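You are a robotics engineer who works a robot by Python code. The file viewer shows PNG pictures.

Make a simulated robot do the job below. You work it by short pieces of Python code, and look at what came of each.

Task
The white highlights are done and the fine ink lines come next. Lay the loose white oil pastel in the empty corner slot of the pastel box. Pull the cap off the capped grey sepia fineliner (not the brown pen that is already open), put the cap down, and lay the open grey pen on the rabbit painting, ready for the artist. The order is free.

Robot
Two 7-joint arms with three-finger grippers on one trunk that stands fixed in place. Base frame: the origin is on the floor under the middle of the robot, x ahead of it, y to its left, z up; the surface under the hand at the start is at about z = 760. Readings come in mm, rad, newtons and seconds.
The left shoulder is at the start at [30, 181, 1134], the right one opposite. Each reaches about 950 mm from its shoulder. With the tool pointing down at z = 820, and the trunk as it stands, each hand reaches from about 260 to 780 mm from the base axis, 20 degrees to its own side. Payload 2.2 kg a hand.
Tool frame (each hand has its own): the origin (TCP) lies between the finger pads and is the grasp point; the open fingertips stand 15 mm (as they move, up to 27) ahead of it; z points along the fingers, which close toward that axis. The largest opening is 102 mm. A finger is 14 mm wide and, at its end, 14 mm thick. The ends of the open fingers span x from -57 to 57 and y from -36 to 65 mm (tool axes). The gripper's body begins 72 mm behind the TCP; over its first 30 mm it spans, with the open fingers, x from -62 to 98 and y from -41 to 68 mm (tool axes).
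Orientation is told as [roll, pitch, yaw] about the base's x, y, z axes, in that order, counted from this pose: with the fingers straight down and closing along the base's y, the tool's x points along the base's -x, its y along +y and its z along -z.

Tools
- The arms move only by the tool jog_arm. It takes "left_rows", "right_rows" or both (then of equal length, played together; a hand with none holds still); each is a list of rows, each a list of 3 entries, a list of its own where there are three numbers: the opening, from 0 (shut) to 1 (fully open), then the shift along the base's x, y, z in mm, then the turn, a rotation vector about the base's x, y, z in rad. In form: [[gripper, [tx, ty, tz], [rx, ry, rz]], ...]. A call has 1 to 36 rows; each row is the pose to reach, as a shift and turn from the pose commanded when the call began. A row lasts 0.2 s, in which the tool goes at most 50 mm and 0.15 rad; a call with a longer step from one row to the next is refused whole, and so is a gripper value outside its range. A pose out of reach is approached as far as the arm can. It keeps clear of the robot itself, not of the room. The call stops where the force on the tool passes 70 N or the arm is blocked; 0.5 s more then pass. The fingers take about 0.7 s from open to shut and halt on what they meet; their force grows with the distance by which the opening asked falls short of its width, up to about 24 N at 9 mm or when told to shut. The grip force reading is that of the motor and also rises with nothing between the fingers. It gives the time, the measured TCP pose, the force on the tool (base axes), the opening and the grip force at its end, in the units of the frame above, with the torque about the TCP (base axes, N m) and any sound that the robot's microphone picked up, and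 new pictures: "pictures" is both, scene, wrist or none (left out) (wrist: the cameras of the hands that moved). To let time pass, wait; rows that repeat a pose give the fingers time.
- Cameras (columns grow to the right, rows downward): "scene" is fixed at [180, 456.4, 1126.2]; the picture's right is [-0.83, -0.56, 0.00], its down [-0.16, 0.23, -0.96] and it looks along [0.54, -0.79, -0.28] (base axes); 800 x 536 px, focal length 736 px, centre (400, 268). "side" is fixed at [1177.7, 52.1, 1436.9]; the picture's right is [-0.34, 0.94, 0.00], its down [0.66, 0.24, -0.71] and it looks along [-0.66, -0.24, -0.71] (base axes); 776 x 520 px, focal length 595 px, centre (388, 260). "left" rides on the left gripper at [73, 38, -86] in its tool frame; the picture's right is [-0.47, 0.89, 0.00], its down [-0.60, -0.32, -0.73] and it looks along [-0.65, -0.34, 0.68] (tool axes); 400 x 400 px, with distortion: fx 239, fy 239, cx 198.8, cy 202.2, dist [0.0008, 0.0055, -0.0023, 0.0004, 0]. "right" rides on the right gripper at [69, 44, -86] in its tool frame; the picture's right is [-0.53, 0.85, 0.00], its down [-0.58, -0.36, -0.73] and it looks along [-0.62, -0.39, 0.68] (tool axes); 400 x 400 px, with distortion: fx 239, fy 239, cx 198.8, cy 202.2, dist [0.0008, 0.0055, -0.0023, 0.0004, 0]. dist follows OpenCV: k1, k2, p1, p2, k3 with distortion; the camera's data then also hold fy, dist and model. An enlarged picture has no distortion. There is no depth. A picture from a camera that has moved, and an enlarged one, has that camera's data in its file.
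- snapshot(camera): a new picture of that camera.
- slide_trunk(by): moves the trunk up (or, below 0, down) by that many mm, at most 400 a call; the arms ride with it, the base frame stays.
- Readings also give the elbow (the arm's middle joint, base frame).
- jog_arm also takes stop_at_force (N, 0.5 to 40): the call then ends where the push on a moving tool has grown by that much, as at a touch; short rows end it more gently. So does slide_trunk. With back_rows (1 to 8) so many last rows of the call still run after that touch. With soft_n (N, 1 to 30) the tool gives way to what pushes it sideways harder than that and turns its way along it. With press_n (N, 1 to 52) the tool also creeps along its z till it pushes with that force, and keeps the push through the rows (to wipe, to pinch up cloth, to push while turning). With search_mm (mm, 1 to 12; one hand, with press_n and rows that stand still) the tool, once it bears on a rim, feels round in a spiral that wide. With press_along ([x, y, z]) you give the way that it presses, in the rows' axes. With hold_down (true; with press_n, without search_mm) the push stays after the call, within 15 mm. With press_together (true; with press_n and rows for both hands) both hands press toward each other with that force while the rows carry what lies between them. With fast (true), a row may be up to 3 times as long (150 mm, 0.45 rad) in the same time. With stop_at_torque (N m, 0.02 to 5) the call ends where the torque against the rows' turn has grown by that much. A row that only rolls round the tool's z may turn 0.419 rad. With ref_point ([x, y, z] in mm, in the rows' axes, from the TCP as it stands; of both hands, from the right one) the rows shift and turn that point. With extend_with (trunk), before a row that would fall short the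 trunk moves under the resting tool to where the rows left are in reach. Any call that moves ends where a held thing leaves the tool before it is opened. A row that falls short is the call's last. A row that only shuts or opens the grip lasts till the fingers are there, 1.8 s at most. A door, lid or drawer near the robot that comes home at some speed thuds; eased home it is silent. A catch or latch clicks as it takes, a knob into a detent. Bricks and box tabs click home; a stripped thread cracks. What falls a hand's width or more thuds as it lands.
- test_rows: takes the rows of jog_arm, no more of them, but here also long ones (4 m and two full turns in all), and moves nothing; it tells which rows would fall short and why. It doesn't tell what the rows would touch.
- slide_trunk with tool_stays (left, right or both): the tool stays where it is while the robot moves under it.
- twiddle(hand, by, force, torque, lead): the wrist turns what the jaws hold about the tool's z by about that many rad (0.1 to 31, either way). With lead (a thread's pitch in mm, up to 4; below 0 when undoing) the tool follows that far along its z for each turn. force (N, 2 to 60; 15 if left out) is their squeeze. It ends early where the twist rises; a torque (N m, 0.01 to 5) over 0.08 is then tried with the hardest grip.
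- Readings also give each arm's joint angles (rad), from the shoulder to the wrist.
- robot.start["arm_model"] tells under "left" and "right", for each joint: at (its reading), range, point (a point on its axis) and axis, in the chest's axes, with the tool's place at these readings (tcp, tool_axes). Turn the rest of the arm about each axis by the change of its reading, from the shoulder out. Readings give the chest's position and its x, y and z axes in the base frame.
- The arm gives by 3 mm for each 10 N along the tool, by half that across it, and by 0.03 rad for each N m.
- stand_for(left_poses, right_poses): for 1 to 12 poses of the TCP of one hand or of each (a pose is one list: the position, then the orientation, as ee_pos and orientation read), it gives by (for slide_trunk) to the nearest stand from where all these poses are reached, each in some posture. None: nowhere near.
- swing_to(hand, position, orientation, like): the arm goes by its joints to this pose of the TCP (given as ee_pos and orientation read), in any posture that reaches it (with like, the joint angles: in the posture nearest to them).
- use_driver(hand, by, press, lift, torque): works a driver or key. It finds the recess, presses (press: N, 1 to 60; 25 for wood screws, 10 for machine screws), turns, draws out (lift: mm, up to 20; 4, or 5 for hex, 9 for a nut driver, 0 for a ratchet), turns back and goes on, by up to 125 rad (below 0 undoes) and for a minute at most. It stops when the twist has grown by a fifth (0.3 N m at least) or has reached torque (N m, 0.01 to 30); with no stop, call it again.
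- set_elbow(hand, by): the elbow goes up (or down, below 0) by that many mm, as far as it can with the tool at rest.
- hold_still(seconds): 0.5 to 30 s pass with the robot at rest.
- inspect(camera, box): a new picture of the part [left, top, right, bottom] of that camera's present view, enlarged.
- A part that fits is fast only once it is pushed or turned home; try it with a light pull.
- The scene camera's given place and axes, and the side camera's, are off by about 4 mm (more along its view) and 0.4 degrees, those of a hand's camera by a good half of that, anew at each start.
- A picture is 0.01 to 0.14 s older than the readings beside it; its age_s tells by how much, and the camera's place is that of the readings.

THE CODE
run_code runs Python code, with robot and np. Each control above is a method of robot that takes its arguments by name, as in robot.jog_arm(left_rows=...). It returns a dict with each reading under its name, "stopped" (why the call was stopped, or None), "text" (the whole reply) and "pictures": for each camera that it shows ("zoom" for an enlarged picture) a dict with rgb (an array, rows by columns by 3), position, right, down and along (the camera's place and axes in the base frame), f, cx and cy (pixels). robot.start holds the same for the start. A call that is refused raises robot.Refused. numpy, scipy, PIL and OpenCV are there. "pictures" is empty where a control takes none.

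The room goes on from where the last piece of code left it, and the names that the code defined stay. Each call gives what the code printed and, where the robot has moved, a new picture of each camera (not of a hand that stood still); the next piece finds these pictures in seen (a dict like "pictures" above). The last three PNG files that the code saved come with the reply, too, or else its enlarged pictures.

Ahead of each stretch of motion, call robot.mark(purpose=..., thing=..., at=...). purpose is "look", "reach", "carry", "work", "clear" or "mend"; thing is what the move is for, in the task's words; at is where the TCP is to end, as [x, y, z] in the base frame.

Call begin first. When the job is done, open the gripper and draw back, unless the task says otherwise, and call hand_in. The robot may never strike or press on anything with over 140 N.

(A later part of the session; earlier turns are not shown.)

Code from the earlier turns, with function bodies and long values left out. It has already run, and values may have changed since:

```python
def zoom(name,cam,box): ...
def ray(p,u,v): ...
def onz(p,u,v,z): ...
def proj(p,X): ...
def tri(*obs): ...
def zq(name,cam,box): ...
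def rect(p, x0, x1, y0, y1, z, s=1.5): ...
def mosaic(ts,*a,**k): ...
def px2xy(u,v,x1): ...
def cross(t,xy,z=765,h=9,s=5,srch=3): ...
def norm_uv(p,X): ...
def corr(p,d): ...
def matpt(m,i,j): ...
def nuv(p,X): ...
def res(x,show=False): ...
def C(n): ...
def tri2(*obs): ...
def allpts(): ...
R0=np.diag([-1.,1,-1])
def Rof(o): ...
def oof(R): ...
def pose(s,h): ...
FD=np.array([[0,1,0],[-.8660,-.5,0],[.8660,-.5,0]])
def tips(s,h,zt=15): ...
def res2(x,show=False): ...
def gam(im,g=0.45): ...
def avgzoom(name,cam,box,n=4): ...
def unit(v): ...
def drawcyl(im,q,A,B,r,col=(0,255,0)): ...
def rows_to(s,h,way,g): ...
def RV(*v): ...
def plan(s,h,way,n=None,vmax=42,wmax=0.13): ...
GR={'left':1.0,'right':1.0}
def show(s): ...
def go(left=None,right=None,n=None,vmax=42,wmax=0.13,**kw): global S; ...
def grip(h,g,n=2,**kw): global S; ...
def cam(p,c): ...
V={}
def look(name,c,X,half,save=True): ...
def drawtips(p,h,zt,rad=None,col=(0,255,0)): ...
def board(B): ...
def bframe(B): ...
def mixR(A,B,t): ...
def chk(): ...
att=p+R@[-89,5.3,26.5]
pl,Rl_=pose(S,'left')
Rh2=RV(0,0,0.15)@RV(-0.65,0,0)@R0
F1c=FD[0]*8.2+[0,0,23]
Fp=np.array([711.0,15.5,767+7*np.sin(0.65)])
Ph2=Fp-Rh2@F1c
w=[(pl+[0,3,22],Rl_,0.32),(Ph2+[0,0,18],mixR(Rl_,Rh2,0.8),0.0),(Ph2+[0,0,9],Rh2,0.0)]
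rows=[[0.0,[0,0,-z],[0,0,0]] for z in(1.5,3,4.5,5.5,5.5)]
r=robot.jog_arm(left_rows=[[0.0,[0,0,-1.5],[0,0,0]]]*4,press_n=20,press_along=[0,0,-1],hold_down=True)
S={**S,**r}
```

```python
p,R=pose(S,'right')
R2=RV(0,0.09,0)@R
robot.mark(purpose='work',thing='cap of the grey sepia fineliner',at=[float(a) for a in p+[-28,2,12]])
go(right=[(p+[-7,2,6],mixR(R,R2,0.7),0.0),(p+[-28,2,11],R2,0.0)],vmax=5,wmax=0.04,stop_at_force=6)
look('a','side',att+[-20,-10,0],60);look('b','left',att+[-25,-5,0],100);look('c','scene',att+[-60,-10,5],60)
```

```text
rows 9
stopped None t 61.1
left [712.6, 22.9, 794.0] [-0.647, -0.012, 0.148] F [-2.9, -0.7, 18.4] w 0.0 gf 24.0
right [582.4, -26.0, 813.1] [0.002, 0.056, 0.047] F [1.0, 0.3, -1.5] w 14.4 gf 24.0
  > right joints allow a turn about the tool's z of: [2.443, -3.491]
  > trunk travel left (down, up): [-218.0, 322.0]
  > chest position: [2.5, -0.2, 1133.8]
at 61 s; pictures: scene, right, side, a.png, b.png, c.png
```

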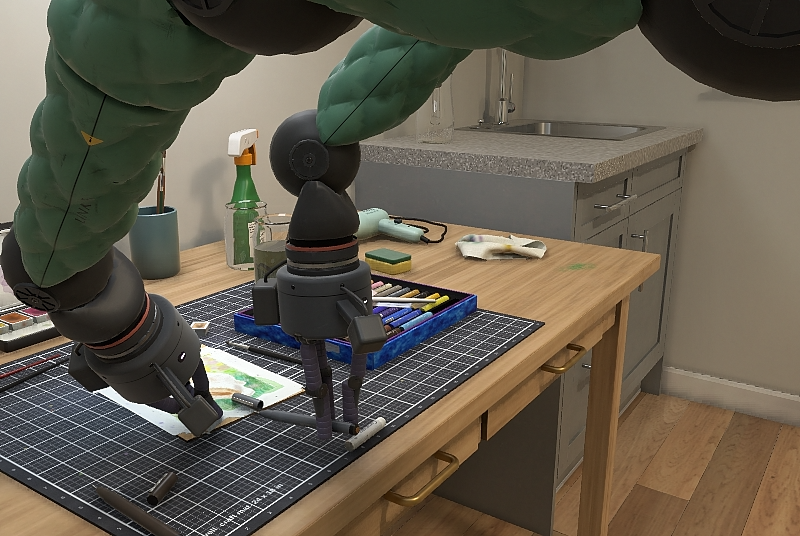

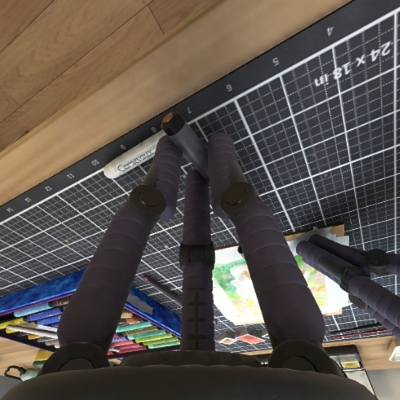

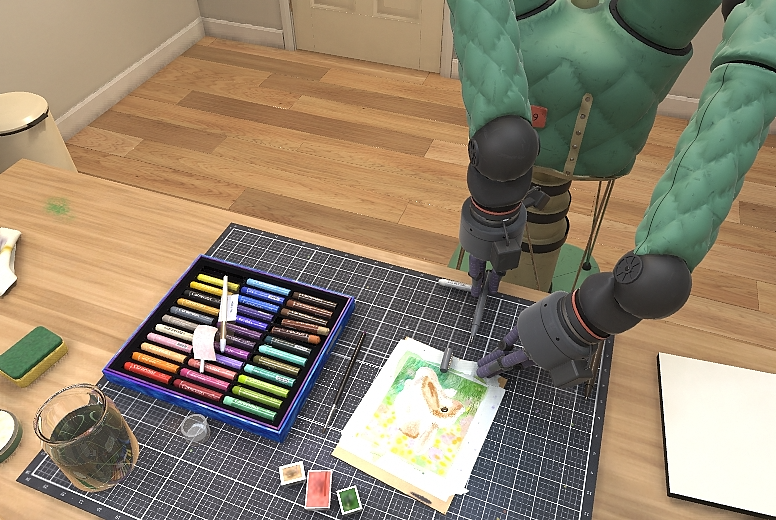

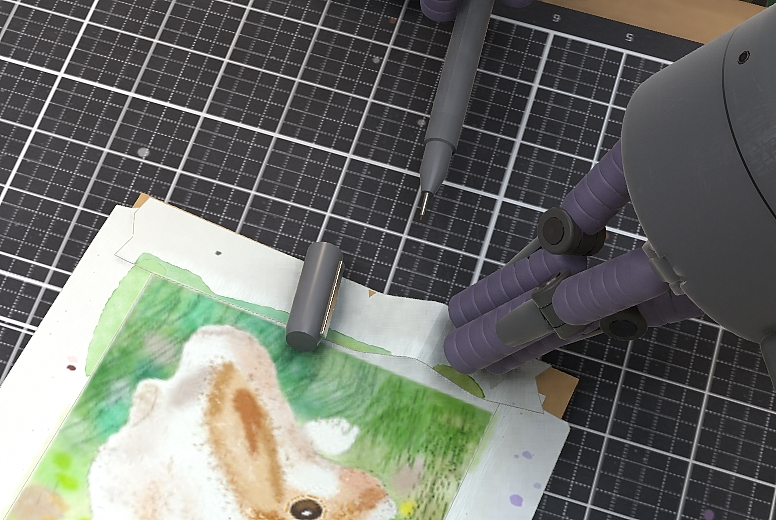

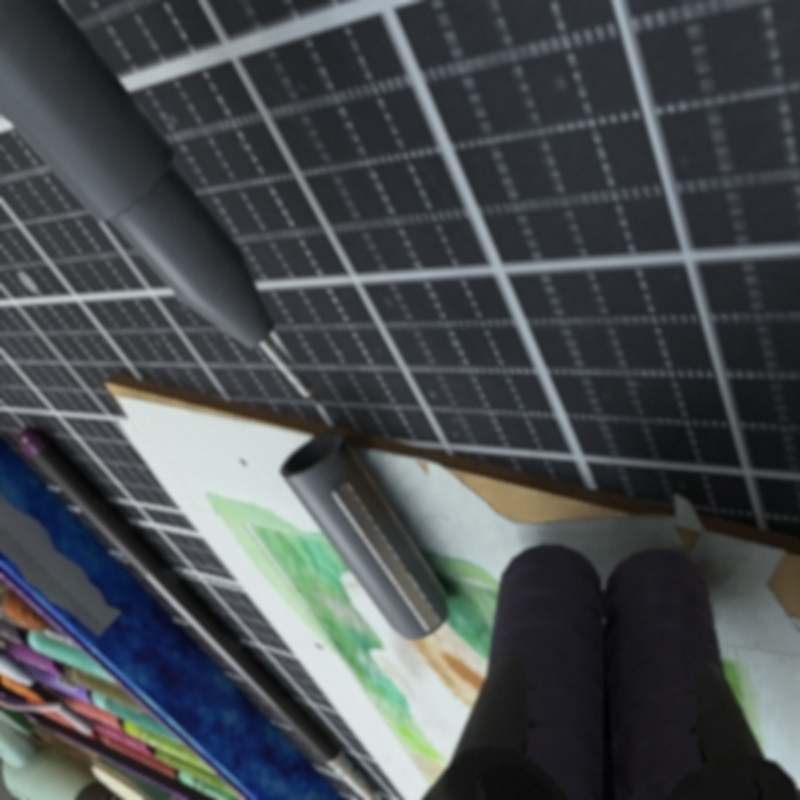

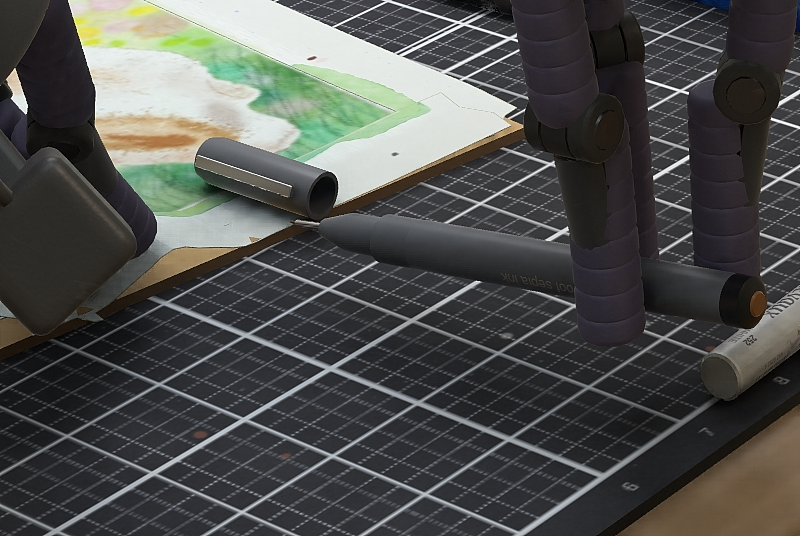

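```python
CO,e1=tri((V['a'],325,253),(V['c'],323,195),(V['b'],310,456));CE,e2=tri((V['a'],302,340),(V['c'],208,161));print(CO,e1,CE,e2)
p,R=pose(S,'right')
nib,e=tri((V['a'],420,221),(V['c'],290,222),(V['b'],313,402));Nt=R.T@(nib-p);print('nib',nib,e,Nt)
o,d=ray(V['c'],757,303);# back end on the tool plane y=4.9
t=(4.9-R[:,1]@(o-p))/(R[:,1]@d);At=R.T@(o+t*d-p);print('back',At)
def cappose(CO,CE,ln=0.09):
    ca=unit((CE-CO)*[1,1,0]);yw=np.arctan2(ca[1],ca[0])
    Rc=RV(0,0,yw)@RV(0,-ln,0)@Rof([0,0,-np.pi/6])
    pin=-FD[2]*6.9+[0,0,21.0]
    return np.r_[(CO+11*ca)[:2],772.7]-Rc@pin,Rc
Pc,Rc=cappose(CO,CE);print(Pc)
pl,Rl_=pose(S,'left')
robot.mark(purpose='reach',thing='cap of the grey sepia fineliner',at=[float(a) for a in Pc])
Rw=Rof([0,-0.05,0.05])
lw=[(pl+[0,0,22],Rl_,0.0),(pl+[-5,-8,55],mixR(Rl_,Rc,0.3),0.3),(Pc+[0,0,38],Rc,0.3)]
rw=[(p+[-5,-10,25],R,0.0),([560,-140,845],Rw,0.0),([560,-175,845],Rw,0.0)]
a=plan(S,'left',lw,None,20,0.11);b=plan(S,'right',rw,len(a),20,0.11);a=plan(S,'left',lw,len(b),20,0.11)
t=robot.test_rows(left_rows=a,right_rows=b)['text'];print(t)
if t.startswith('every'):
    go(left=lw,right=rw,vmax=20,wmax=0.11)
    look('a','side',CO+[15,10,0],55);look('b','left',CO+[15,10,0],100);look('c','scene',CO+[15,10,5],55)
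```

```text
[694.36 -43.41 771.8 ] [0.27 0.34 0.55] [729.15 -40.39 772.31] [0.39 0.39]
nib [678.07 -17.7  780.48] [0.63 0.8  1.28] [-97.63   3.74  27.21]
back [29.98  4.9  17.61]
[696.6  -43.22 792.99]
every row is in reach
rows 12
stopped None t 65.0
left [693.3, -44.0, 821.8] [0.05, -0.074, -0.43] F [-0.4, 0.3, 0.5] w 28.5 gf 0.1
right [559.9, -175.6, 843.2] [0.003, -0.046, 0.044] F [0.8, 0.4, -0.5] w 14.4 gf 24.0
  > left joints allow a turn about the tool's z of: [2.967, -2.793]
  > right joints allow a turn about the tool's z of: [2.618, -3.491]
  > trunk travel left (down, up): [-218.0, 322.0]
  > chest position: [3.7, -0.1, 1132.5]
at 65 s; pictures: scene, right, left, side, a.png, b.png, c.png
```

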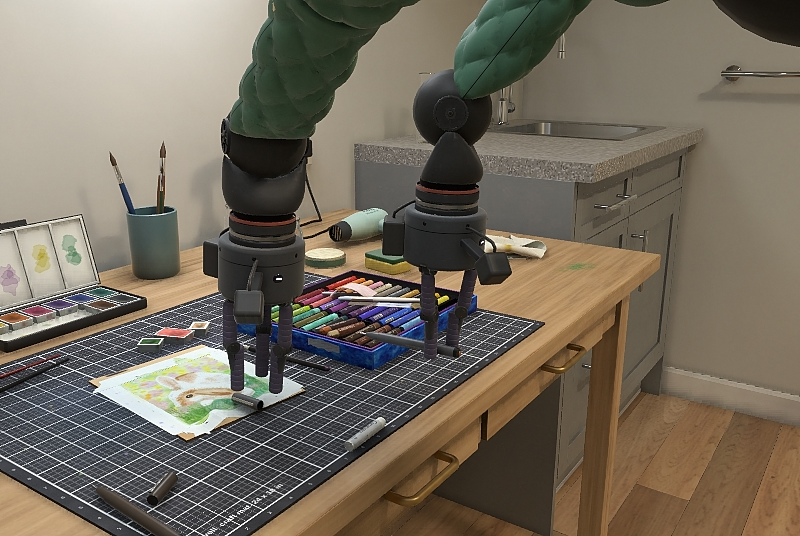

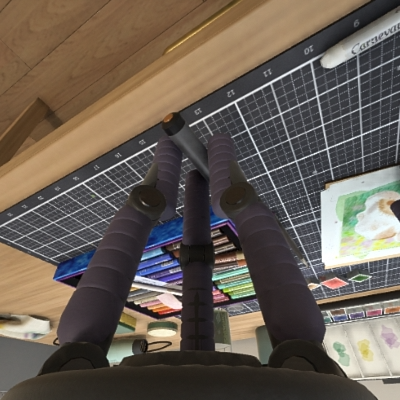

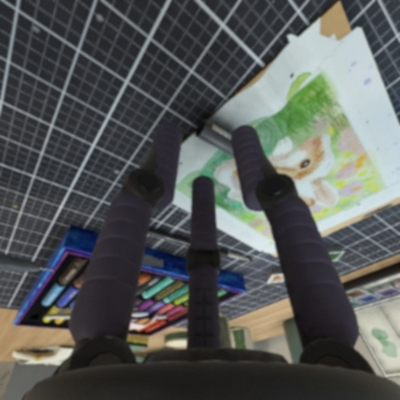

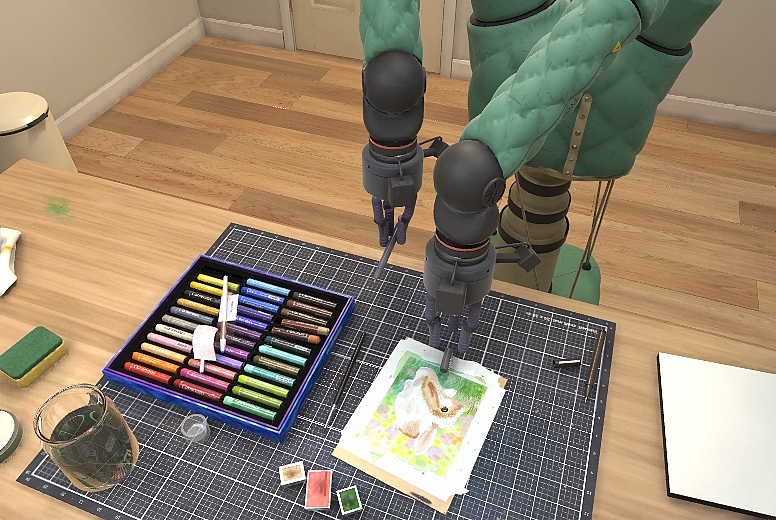

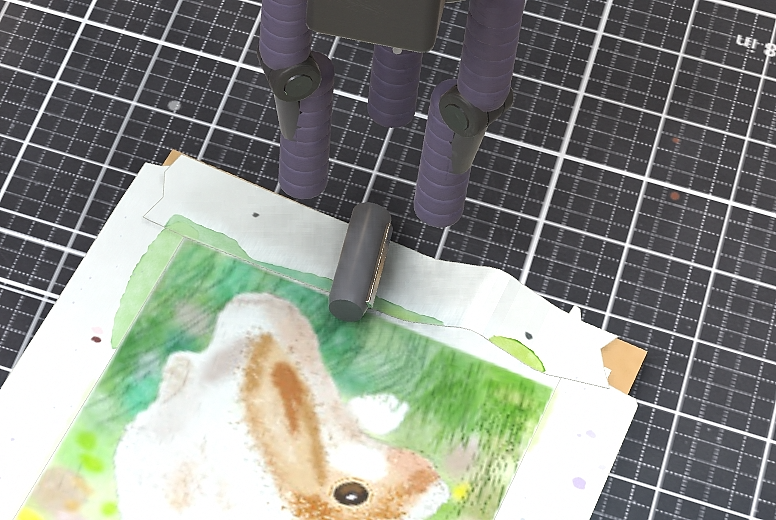

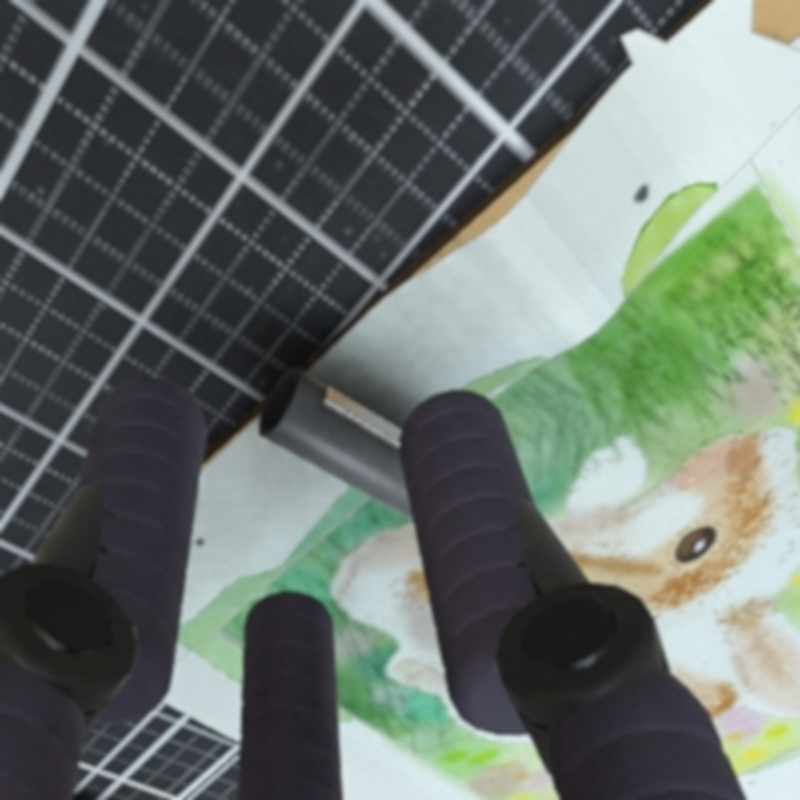

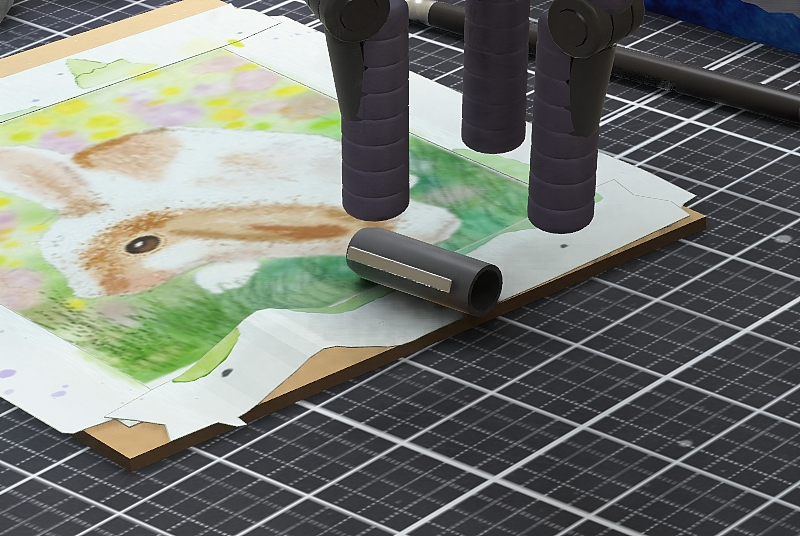

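```python
CO,e1=tri((V['a'],373,215),(V['c'],485,290),(V['b'],283,402));CE,e2=tri((V['a'],346,309),(V['c'],361,252));print(CO,e1,CE,e2)
Pc,Rc=cappose(CO,CE);Pc=Pc+[-1.5,0.6,0];Pc[2]=794.3;print(Pc)
go(left=[(Pc,Rc,0.3)],vmax=6,stop_at_force=4)
if np.linalg.norm(pose(S,'left')[0]-Pc)<2.5:
    grip('left',0.0,3)
    pl,Rl_=pose(S,'left');Pgrab=pl.copy()
    if S['left_width']>8:
        robot.mark(purpose='carry',thing='cap of the grey sepia fineliner',at=[620.,45.,791.])
        go(left=[(pl+[0,0,9],Rl_,0.0)],vmax=5)
look('a','side',CO+[15,10,0],55);look('b','left',CO+[15,0,5],100);look('c','scene',CO+[15,10,5],55)
```

```text
[694.53 -43.41 772.03] [0.57 0.43 0.97] [729.33 -40.5  772.63] [0.37 0.37]
[695.27 -42.63 794.3 ]
rows 7
stopped None t 67.1
left [695.2, -41.8, 793.4] [0.05, -0.072, -0.447] F [-0.2, -0.4, -0.9] w 28.5 gf 0.1
right [560.0, -175.7, 843.1] [0.003, -0.046, 0.044] F [-0.5, 0.3, -0.1] w 14.4 gf 24.3
  > left joints allow a turn about the tool's z of: [2.967, -2.793]
  > trunk travel left (down, up): [-218.0, 322.0]
  > chest position: [3.7, -0.1, 1132.5]
stopped None t 68.5
left [695.3, -41.9, 793.3] [0.042, -0.082, -0.448] F [-0.7, -1.1, -0.1] w 12.8 gf 24.1
right [559.9, -175.7, 843.1] [0.003, -0.046, 0.044] F [0.4, 0.5, 0.2] w 14.4 gf 23.6
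  > left joints allow a turn about the tool's z of: [2.967, -2.793]
  > trunk travel left (down, up): [-218.0, 322.0]
  > chest position: [3.7, -0.2, 1132.5]
rows 3
stopped None t 69.4
left [696.3, -42.2, 801.2] [0.042, -0.082, -0.448] F [-0.2, -0.6, -0.3] w 13.3 gf 0.2
right [559.9, -175.7, 843.1] [0.003, -0.046, 0.044] F [0.0, 0.7, 0.6] w 14.4 gf 23.6
  > left joints allow a turn about the tool's z of: [2.967, -2.793]
  > trunk travel left (down, up): [-218.0, 322.0]
  > chest position: [3.7, -0.1, 1132.5]
at 69 s; pictures: scene, left, side, a.png, b.png, c.png
```

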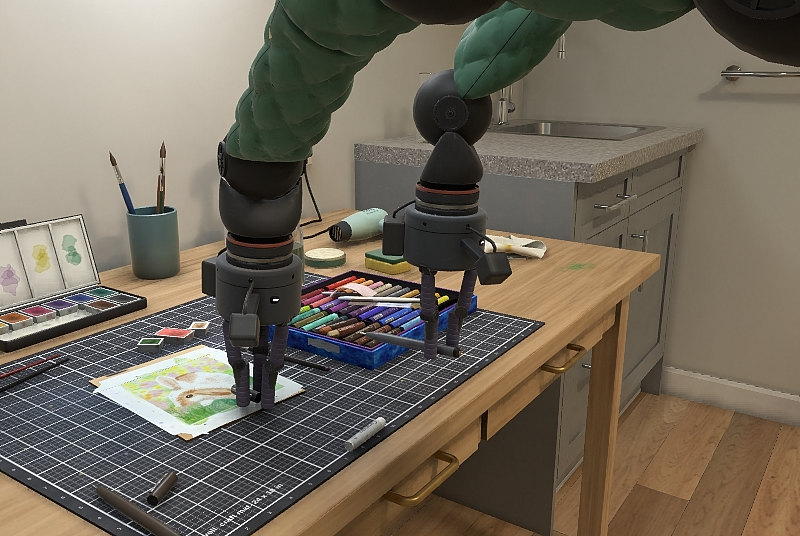

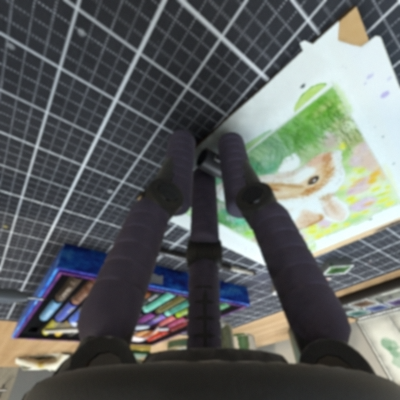

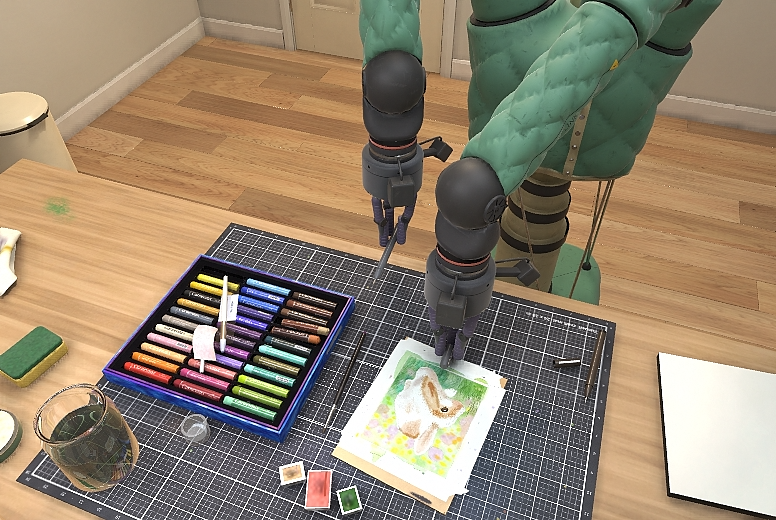

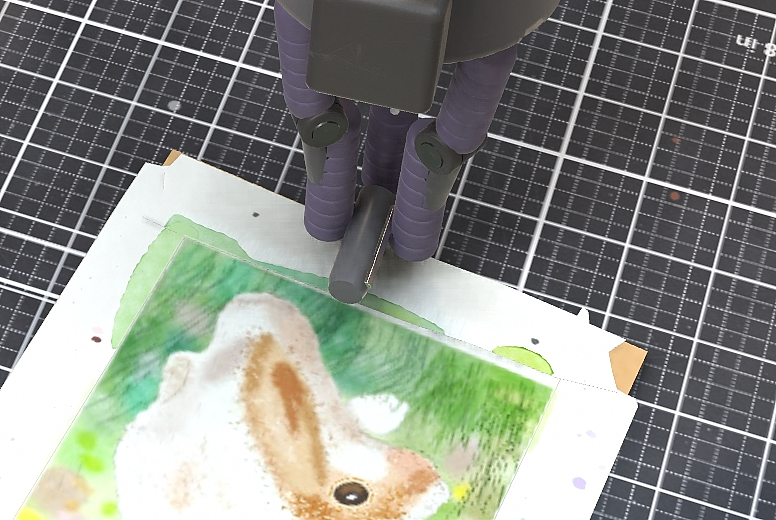

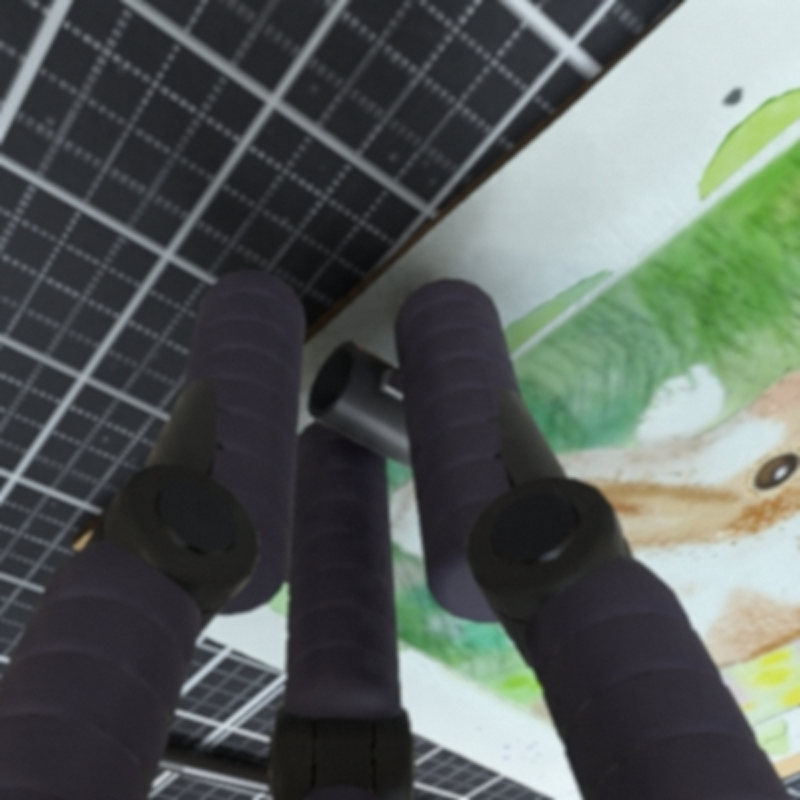

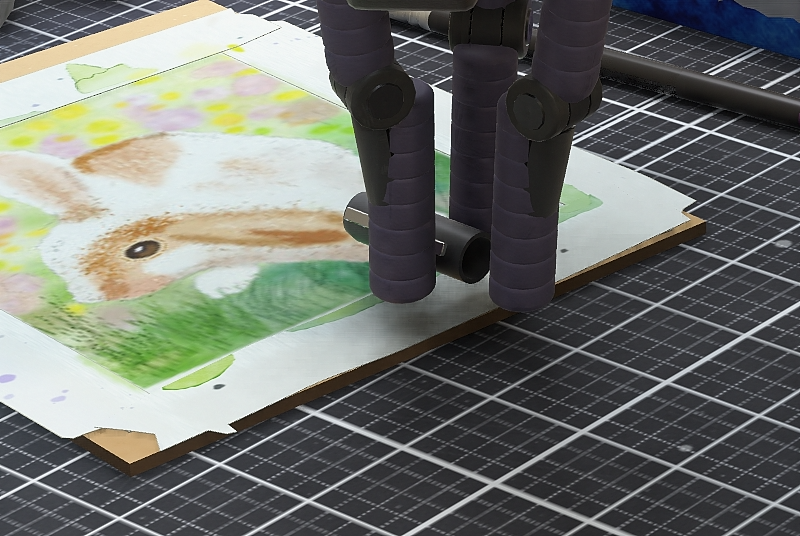

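```python
r=robot.snapshot(camera='left');print(r['text'])
if 'left_gripper_force' not in r:
    r=robot.hold_still(seconds=0.5);S={**S,**r};show(S)
```

```text
taken
stopped None t 69.9
left [696.3, -42.3, 801.1] [0.042, -0.082, -0.448] F [-0.4, -0.8, 0.2] w 14.8 gf 0.1
right [559.9, -175.7, 843.1] [0.003, -0.046, 0.044] F [0.2, 0.6, -0.6] w 14.4 gf 23.7
  > trunk travel left (down, up): [-218.0, 322.0]
  > chest position: [3.7, -0.1, 1132.5]
at 70 s; pictures: scene, side
```

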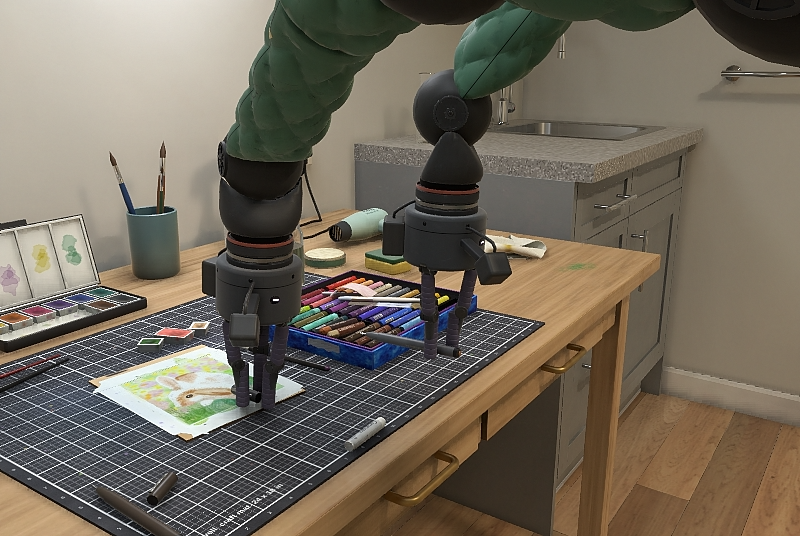

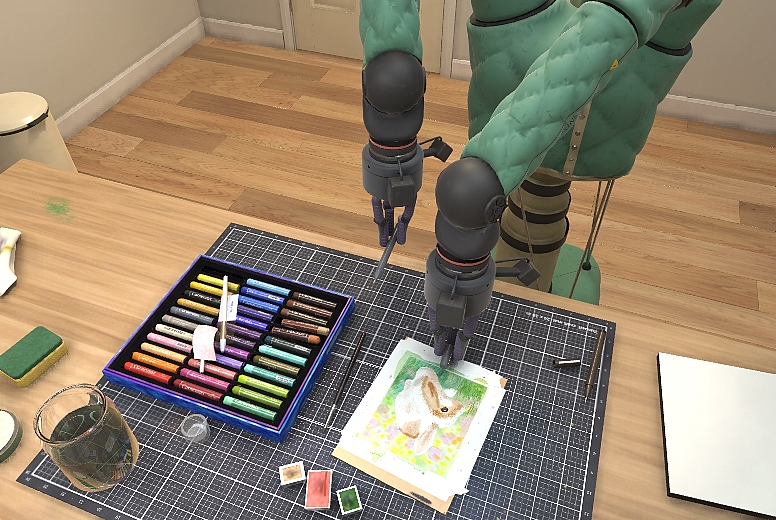

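```python
print(plan(S,'left',[(pl+[0,0,9],Rl_,0.0)],None,5),GR)
look('a','side',CO+[15,0,5],35);look('b','left',CO+[15,0,5],70);look('c','scene',CO+[15,0,5],35)
print(S['text'])
```

```text
[[0.0, [-0.5, 0.20000000000000284, 0.6000000000000227], [0.0, 0.0, 0.0]], [0.0, [-1.0, 0.3999999999999986, 1.1999999999999318], [0.0, 0.0, 0.0]]] {'left': 0.0, 'right': 0.0}
time_s: 69.9
left_ee_pos: [696.3, -42.3, 801.1]
left_orientation: [0.042, -0.082, -0.448]
left_wrist_force: [-0.4, -0.8, 0.2]
left_mean force: [-0.1, 0.04, -0.19]
left_ft_torque: [0.03, 0.03, -0.01]
left_width: 14.8
left_gripper_force: 0.1
left_joint angles: [-0.269, 1.442, -0.073, 0.911, -0.468, 0.92, 0.103]
left_elbow: [394.0, 93.9, 1192.2]
right_ee_pos: [559.9, -175.7, 843.1]
right_orientation: [0.003, -0.046, 0.044]
right_wrist_force: [0.2, 0.6, -0.6]
right_mean force: [0.28, 0.19, 0.05]
right_ft_torque: [0.03, 0.01, 0.01]
right_width: 14.4
right_gripper_force: 23.7
right_joint angles: [0.031, 0.63, 0.422, 1.503, -0.62, 0.616, 0.431]
right_elbow: [321.7, -263.4, 1328.5]
trunk travel left (down, up): [-218.0, 322.0]
chest position: [3.7, -0.1, 1132.5]
chest axes: [[1.0, 0.0, -0.0042], [0.0, 1.0, 0.0009], [0.0042, -0.0009, 1.0]]
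at 70 s; pictures: a.png, b.png, c.png
```

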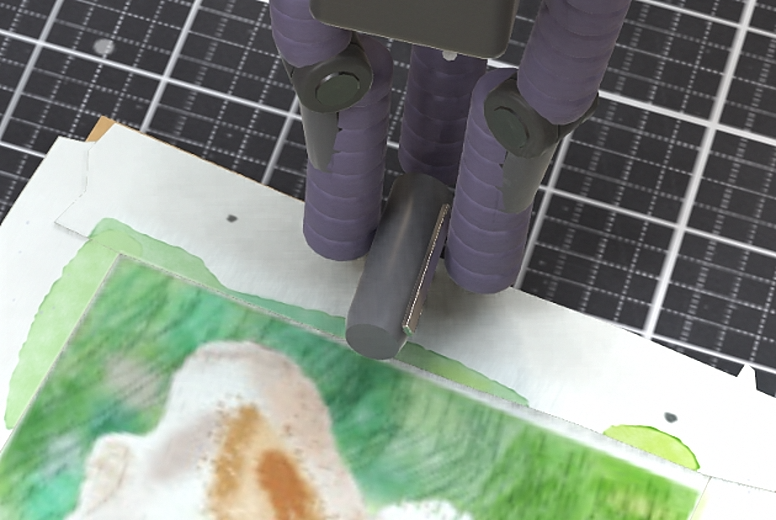

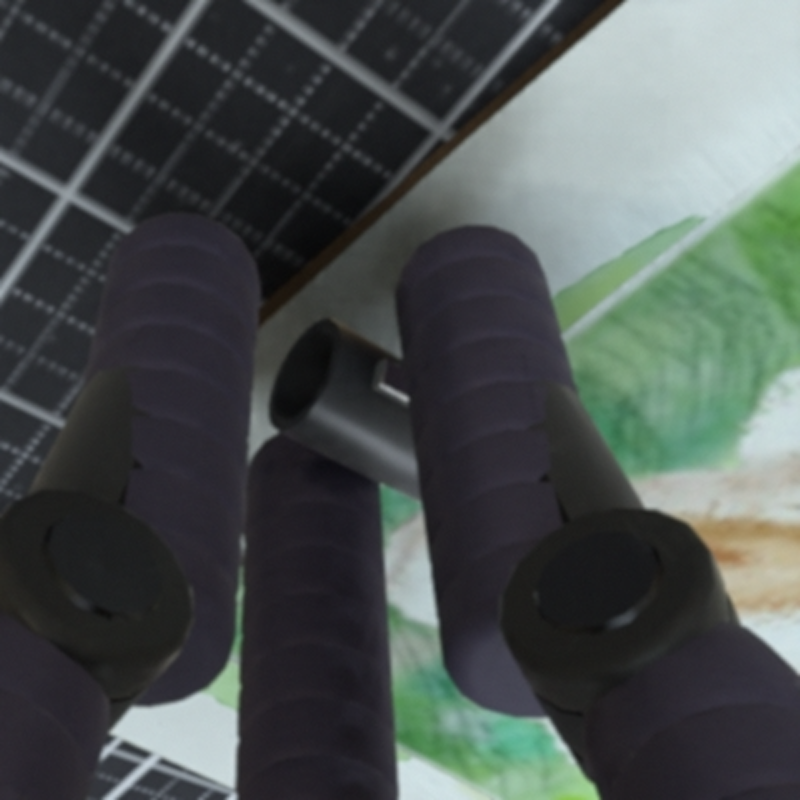

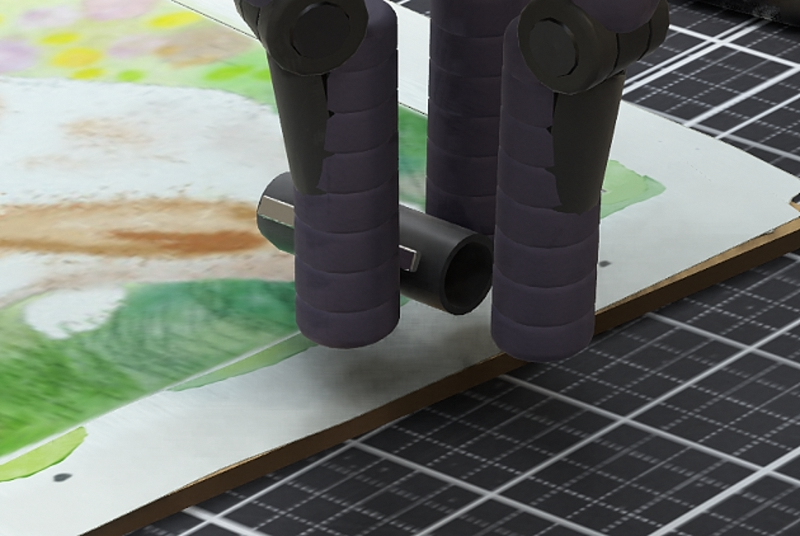

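```python
grip('left',0.0,3)
look('c','scene',CO+[15,0,5],35)
```

```text
stopped None t 70.6
left [696.3, -42.3, 801.0] [0.042, -0.082, -0.448] F [-0.4, 0.1, 0.8] w 12.8 gf 23.7
right [559.9, -175.7, 843.1] [0.003, -0.046, 0.044] F [-0.5, 0.3, 0.2] w 14.4 gf 24.0
  > left joints allow a turn about the tool's z of: [2.967, -2.793]
  > trunk travel left (down, up): [-218.0, 322.0]
  > chest position: [3.7, -0.2, 1132.5]
at 71 s; pictures: scene, side, c.png
```

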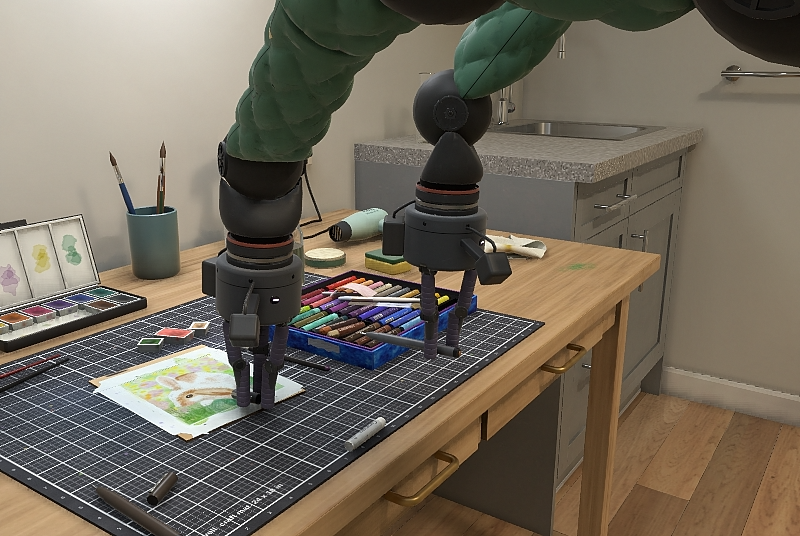

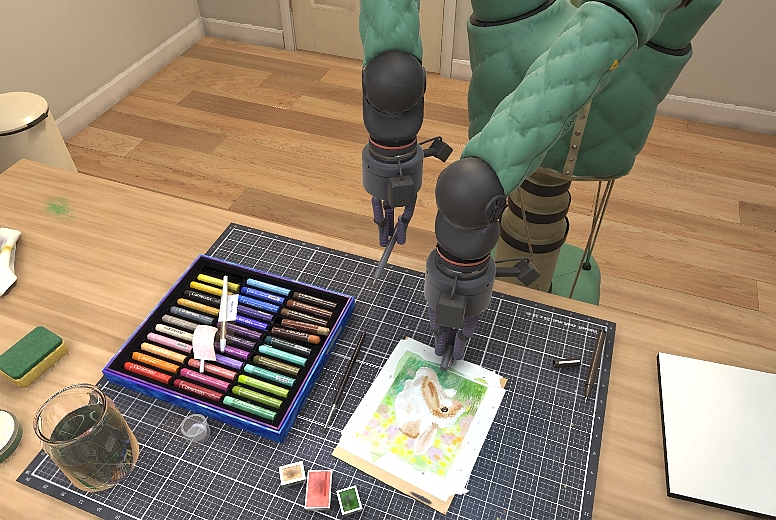

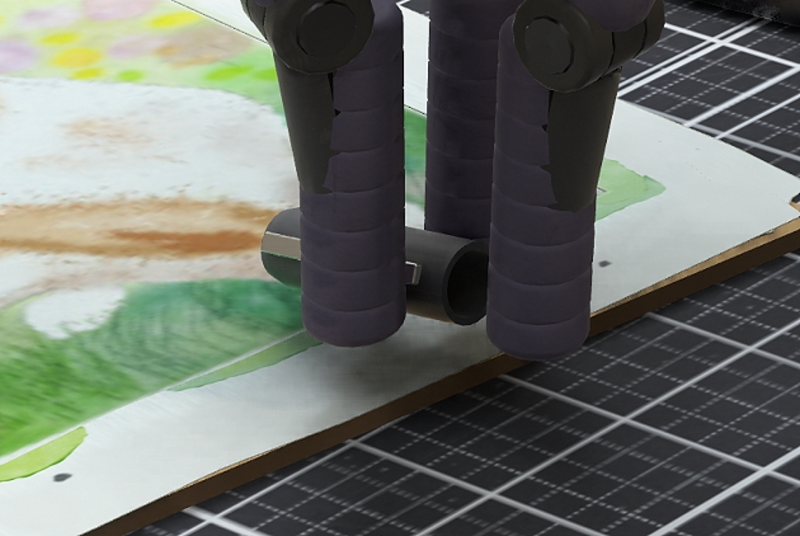

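```python
pl,Rl_=pose(S,'left')
Pd=np.array([625.,50.,791.5])
robot.mark(purpose='carry',thing='cap of the grey sepia fineliner',at=[float(a) for a in Pd])
go(left=[(pl+[-15,10,12],Rl_,0.0),(Pd+[8,-12,22],Rl_,0.0),(Pd+[0,0,9],Rl_,0.0)],vmax=22)
if S['left_width']>10 and not S['stopped']:
    go(left=[(Pd,Rl_,0.0)],vmax=2.5,stop_at_force=3)
look('a','side',Pd+[10,0,-18],35);look('c','scene',Pd+[10,0,-18],35)
```

```text
rows 8
stopped None t 73.2
left [624.2, 49.7, 801.1] [0.042, -0.082, -0.448] F [0.2, -0.4, 0.2] w 12.8 gf 23.9
right [559.9, -175.3, 843.2] [0.003, -0.046, 0.044] F [0.3, 0.0, -0.1] w 14.4 gf 24.2
  > left joints allow a turn about the tool's z of: [3.142, -2.793]
  > trunk travel left (down, up): [-218.0, 322.0]
  > chest position: [3.5, 0.3, 1132.5]
rows 6
stopped None t 74.5
left [624.5, 48.7, 794.6] [0.042, -0.082, -0.448] F [-0.3, 0.0, -0.5] w 12.8 gf 24.6
right [559.9, -175.4, 843.3] [0.003, -0.046, 0.044] F [-0.4, 0.0, 0.1] w 14.4 gf 24.3
  > left joints allow a turn about the tool's z of: [3.142, -2.793]
  > trunk travel left (down, up): [-218.0, 322.0]
  > chest position: [3.4, 0.3, 1132.5]
at 75 s; pictures: scene, left, side, a.png, c.png
```

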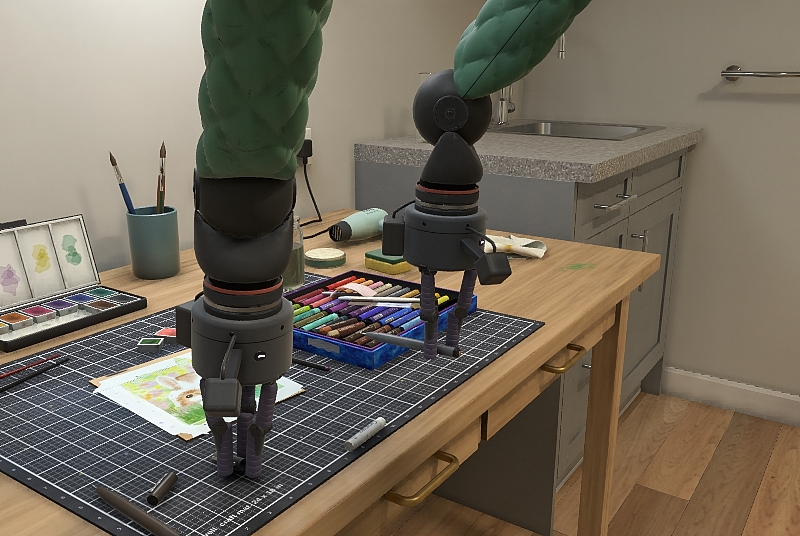

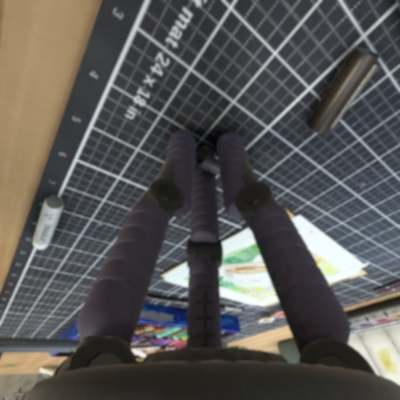

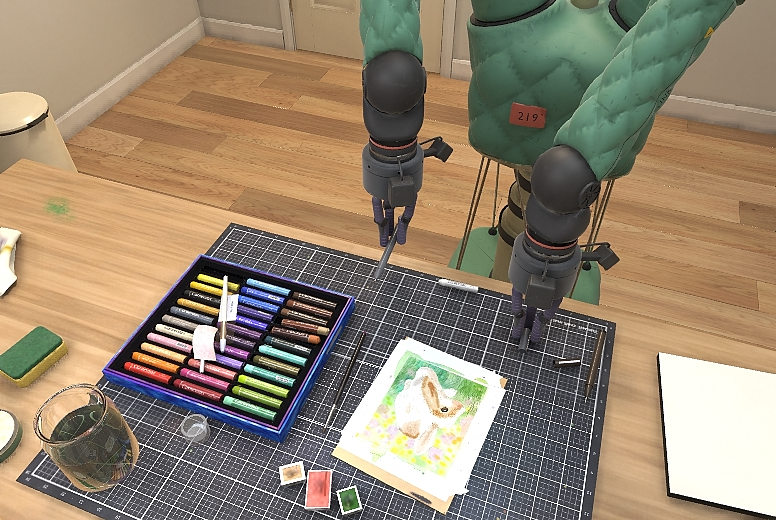

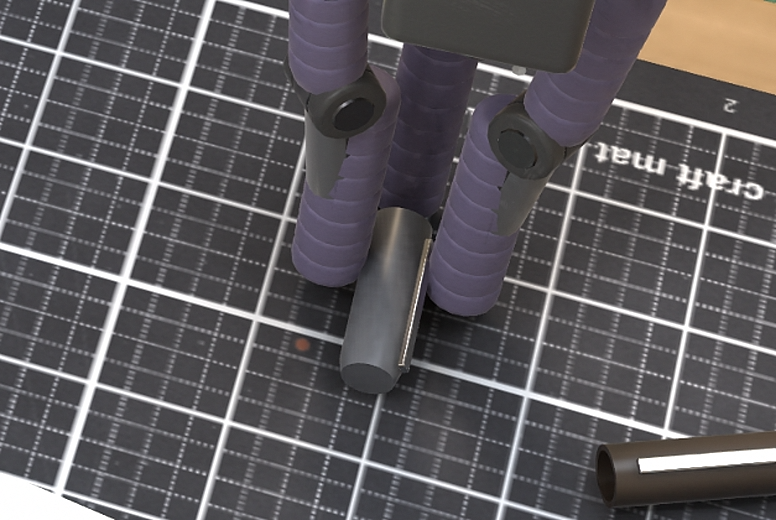

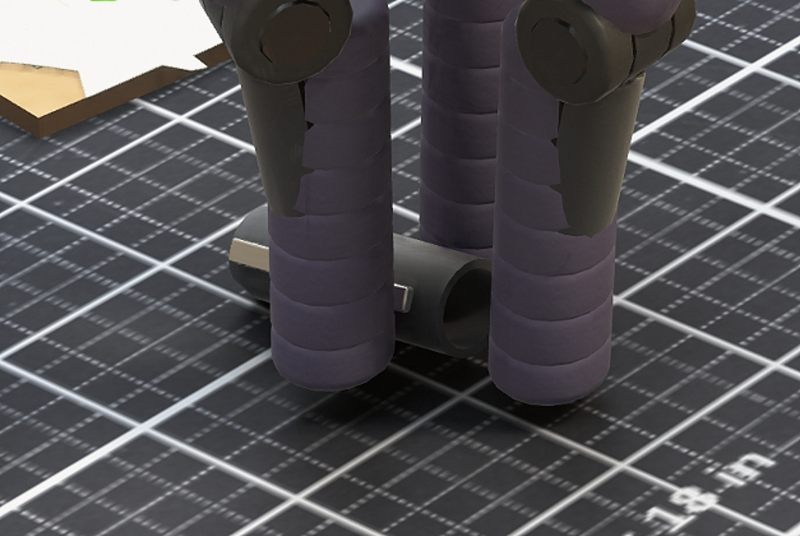

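```python
r=robot.jog_arm(left_rows=[[0.0,[0,0,-1],[0,0,0]],[0.0,[0,0,-2],[0,0,0]]]);S={**S,**r}
Lend=np.array([520.,230.,920.])
robot.mark(purpose='clear',thing='cap of the grey sepia fineliner',at=[float(a) for a in Lend])
grip('left',0.24,3)
pl,Rl_=pose(S,'left');pr,Rr=pose(S,'right')
Rpl=Rof([0,-0.045,0.12]);Ppl=np.array([742.,-60.,794.5])
lw=[(pl+[0,0,25],Rl_,0.24),(pl+[-25,60,75],mixR(Rl_,R0,0.4),0.5),(Lend,R0,1.0)]
rw=[(pr+[70,15,8],mixR(Rr,Rpl,0.4),0.0),(Ppl+[-15,-10,35],Rpl,0.0),(Ppl+[0,0,12],Rpl,0.0)]
a=plan(S,'left',lw,None,30);b=plan(S,'right',rw,len(a),30)
t=robot.test_rows(left_rows=a+[a[-1]],right_rows=b+rows_to(S,'right',[(Ppl,Rpl)],0.0))['text'];print(t)
if t.startswith('every'):
    robot.mark(purpose='carry',thing='open grey pen',at=[float(a) for a in Ppl])
    go(left=lw,right=rw,vmax=30)
    look('a','side',Ppl+[0,30,-18],100);look('c','scene',Ppl+[35,0,-18],50)
```

```text
stopped None t 76.1
left [626.0, 49.0, 792.6] [0.042, -0.079, -0.449] F [0.7, -0.5, 2.8] w 22.5 gf 0.0
right [559.8, -175.4, 843.3] [0.003, -0.046, 0.044] F [-0.6, 0.3, 0.3] w 14.4 gf 24.0
  > left joints allow a turn about the tool's z of: [3.142, -2.793]
  > trunk travel left (down, up): [-218.0, 322.0]
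  > chest position: [3.4, 0.3, 1132.5]
every row is in reach
rows 12
stopped None t 79.9
left [517.2, 229.0, 918.5] [0.005, 0.0, -0.002] F [0.1, 1.1, -0.5] w 99.7 gf 0.0
right [740.4, -60.6, 806.7] [-0.005, -0.049, 0.123] F [0.3, 1.0, 0.1] w 14.4 gf 23.6
  > left joints allow a turn about the tool's z of: [3.316, -2.618]
  > right joints allow a turn about the tool's z of: [2.793, -3.142]
  > trunk travel left (down, up): [-218.0, 322.0]
  > chest position: [4.2, 0.7, 1132.3]
at 80 s; pictures: scene, right, left, side, a.png, c.png
```

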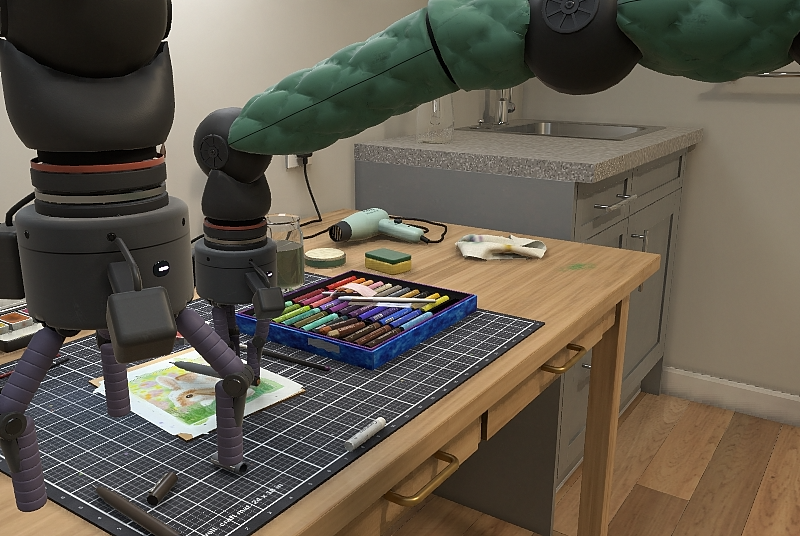

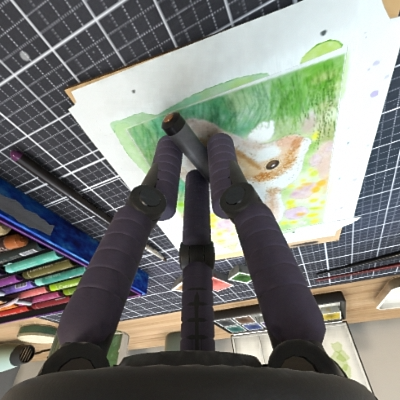

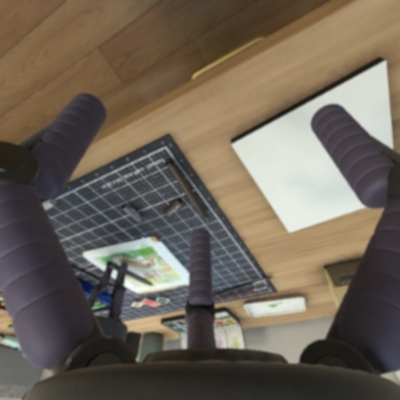

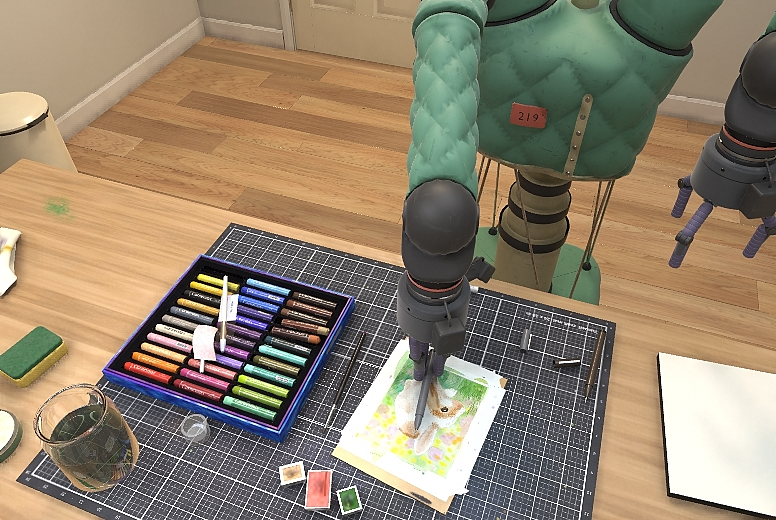

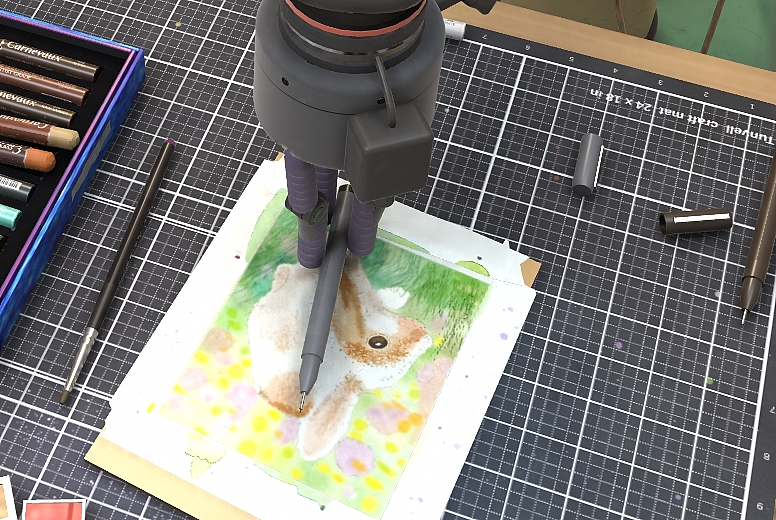

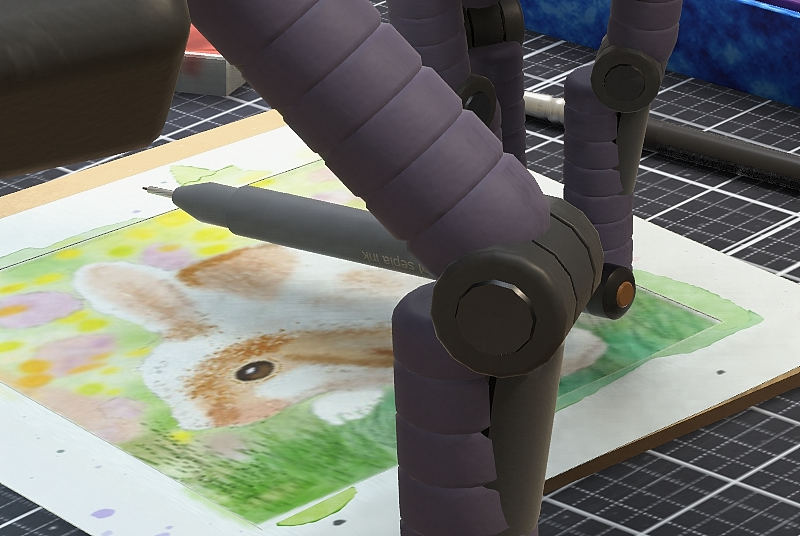

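```python
p,R=pose(S,'right')
print(tri((V['a'],301,412),(V['c'],142,187)),p+R@Nt)
go(right=[([p[0],p[1],794.3],R,0.0)],vmax=3.5,stop_at_force=3)
p,R=pose(S,'right')
if p[2]<797:
    robot.mark(purpose='clear',thing='open grey pen',at=[float(a) for a in p+[0,0,35]])
    r=robot.jog_arm(right_rows=[[g,[0,0,0],[0,0,0]] for g in(0.15,0.19,0.25,0.25)]);S={**S,**r};GR['right']=0.25;show(S)
look('a','side',Ppl+[35,0,-18],60);look('b','right',Ppl+[0,0,-22],90);look('c','scene',Ppl+[35,0,-18],50)
```

```text
(array([839.37, -44.06, 785.37]), array([0.1, 0.1])) [838.06 -44.9  784.29]
rows 6
stopped None t 81.5
left [517.4, 229.3, 919.0] [0.005, 0.0, 0.0] F [0.1, 0.1, -0.8] w 99.7 gf 0.1
right [741.3, -61.3, 793.9] [-0.005, -0.049, 0.123] F [0.1, -0.3, -0.7] w 14.4 gf 24.0
  > right joints allow a turn about the tool's z of: [2.793, -3.142]
  > trunk travel left (down, up): [-218.0, 322.0]
  > chest position: [4.1, 0.7, 1132.3]
stopped None t 82.8
left [517.4, 229.3, 919.0] [0.005, 0.0, 0.0] F [0.1, 0.8, 0.1] w 99.7 gf 0.0
right [743.0, -60.5, 794.0] [-0.007, -0.046, 0.123] F [0.0, 0.5, 0.4] w 23.1 gf 0.0
  > right joints allow a turn about the tool's z of: [2.793, -3.142]
  > trunk travel left (down, up): [-218.0, 322.0]
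  > chest position: [4.2, 0.8, 1132.3]
at 83 s; pictures: scene, right, side, a.png, b.png, c.png
```

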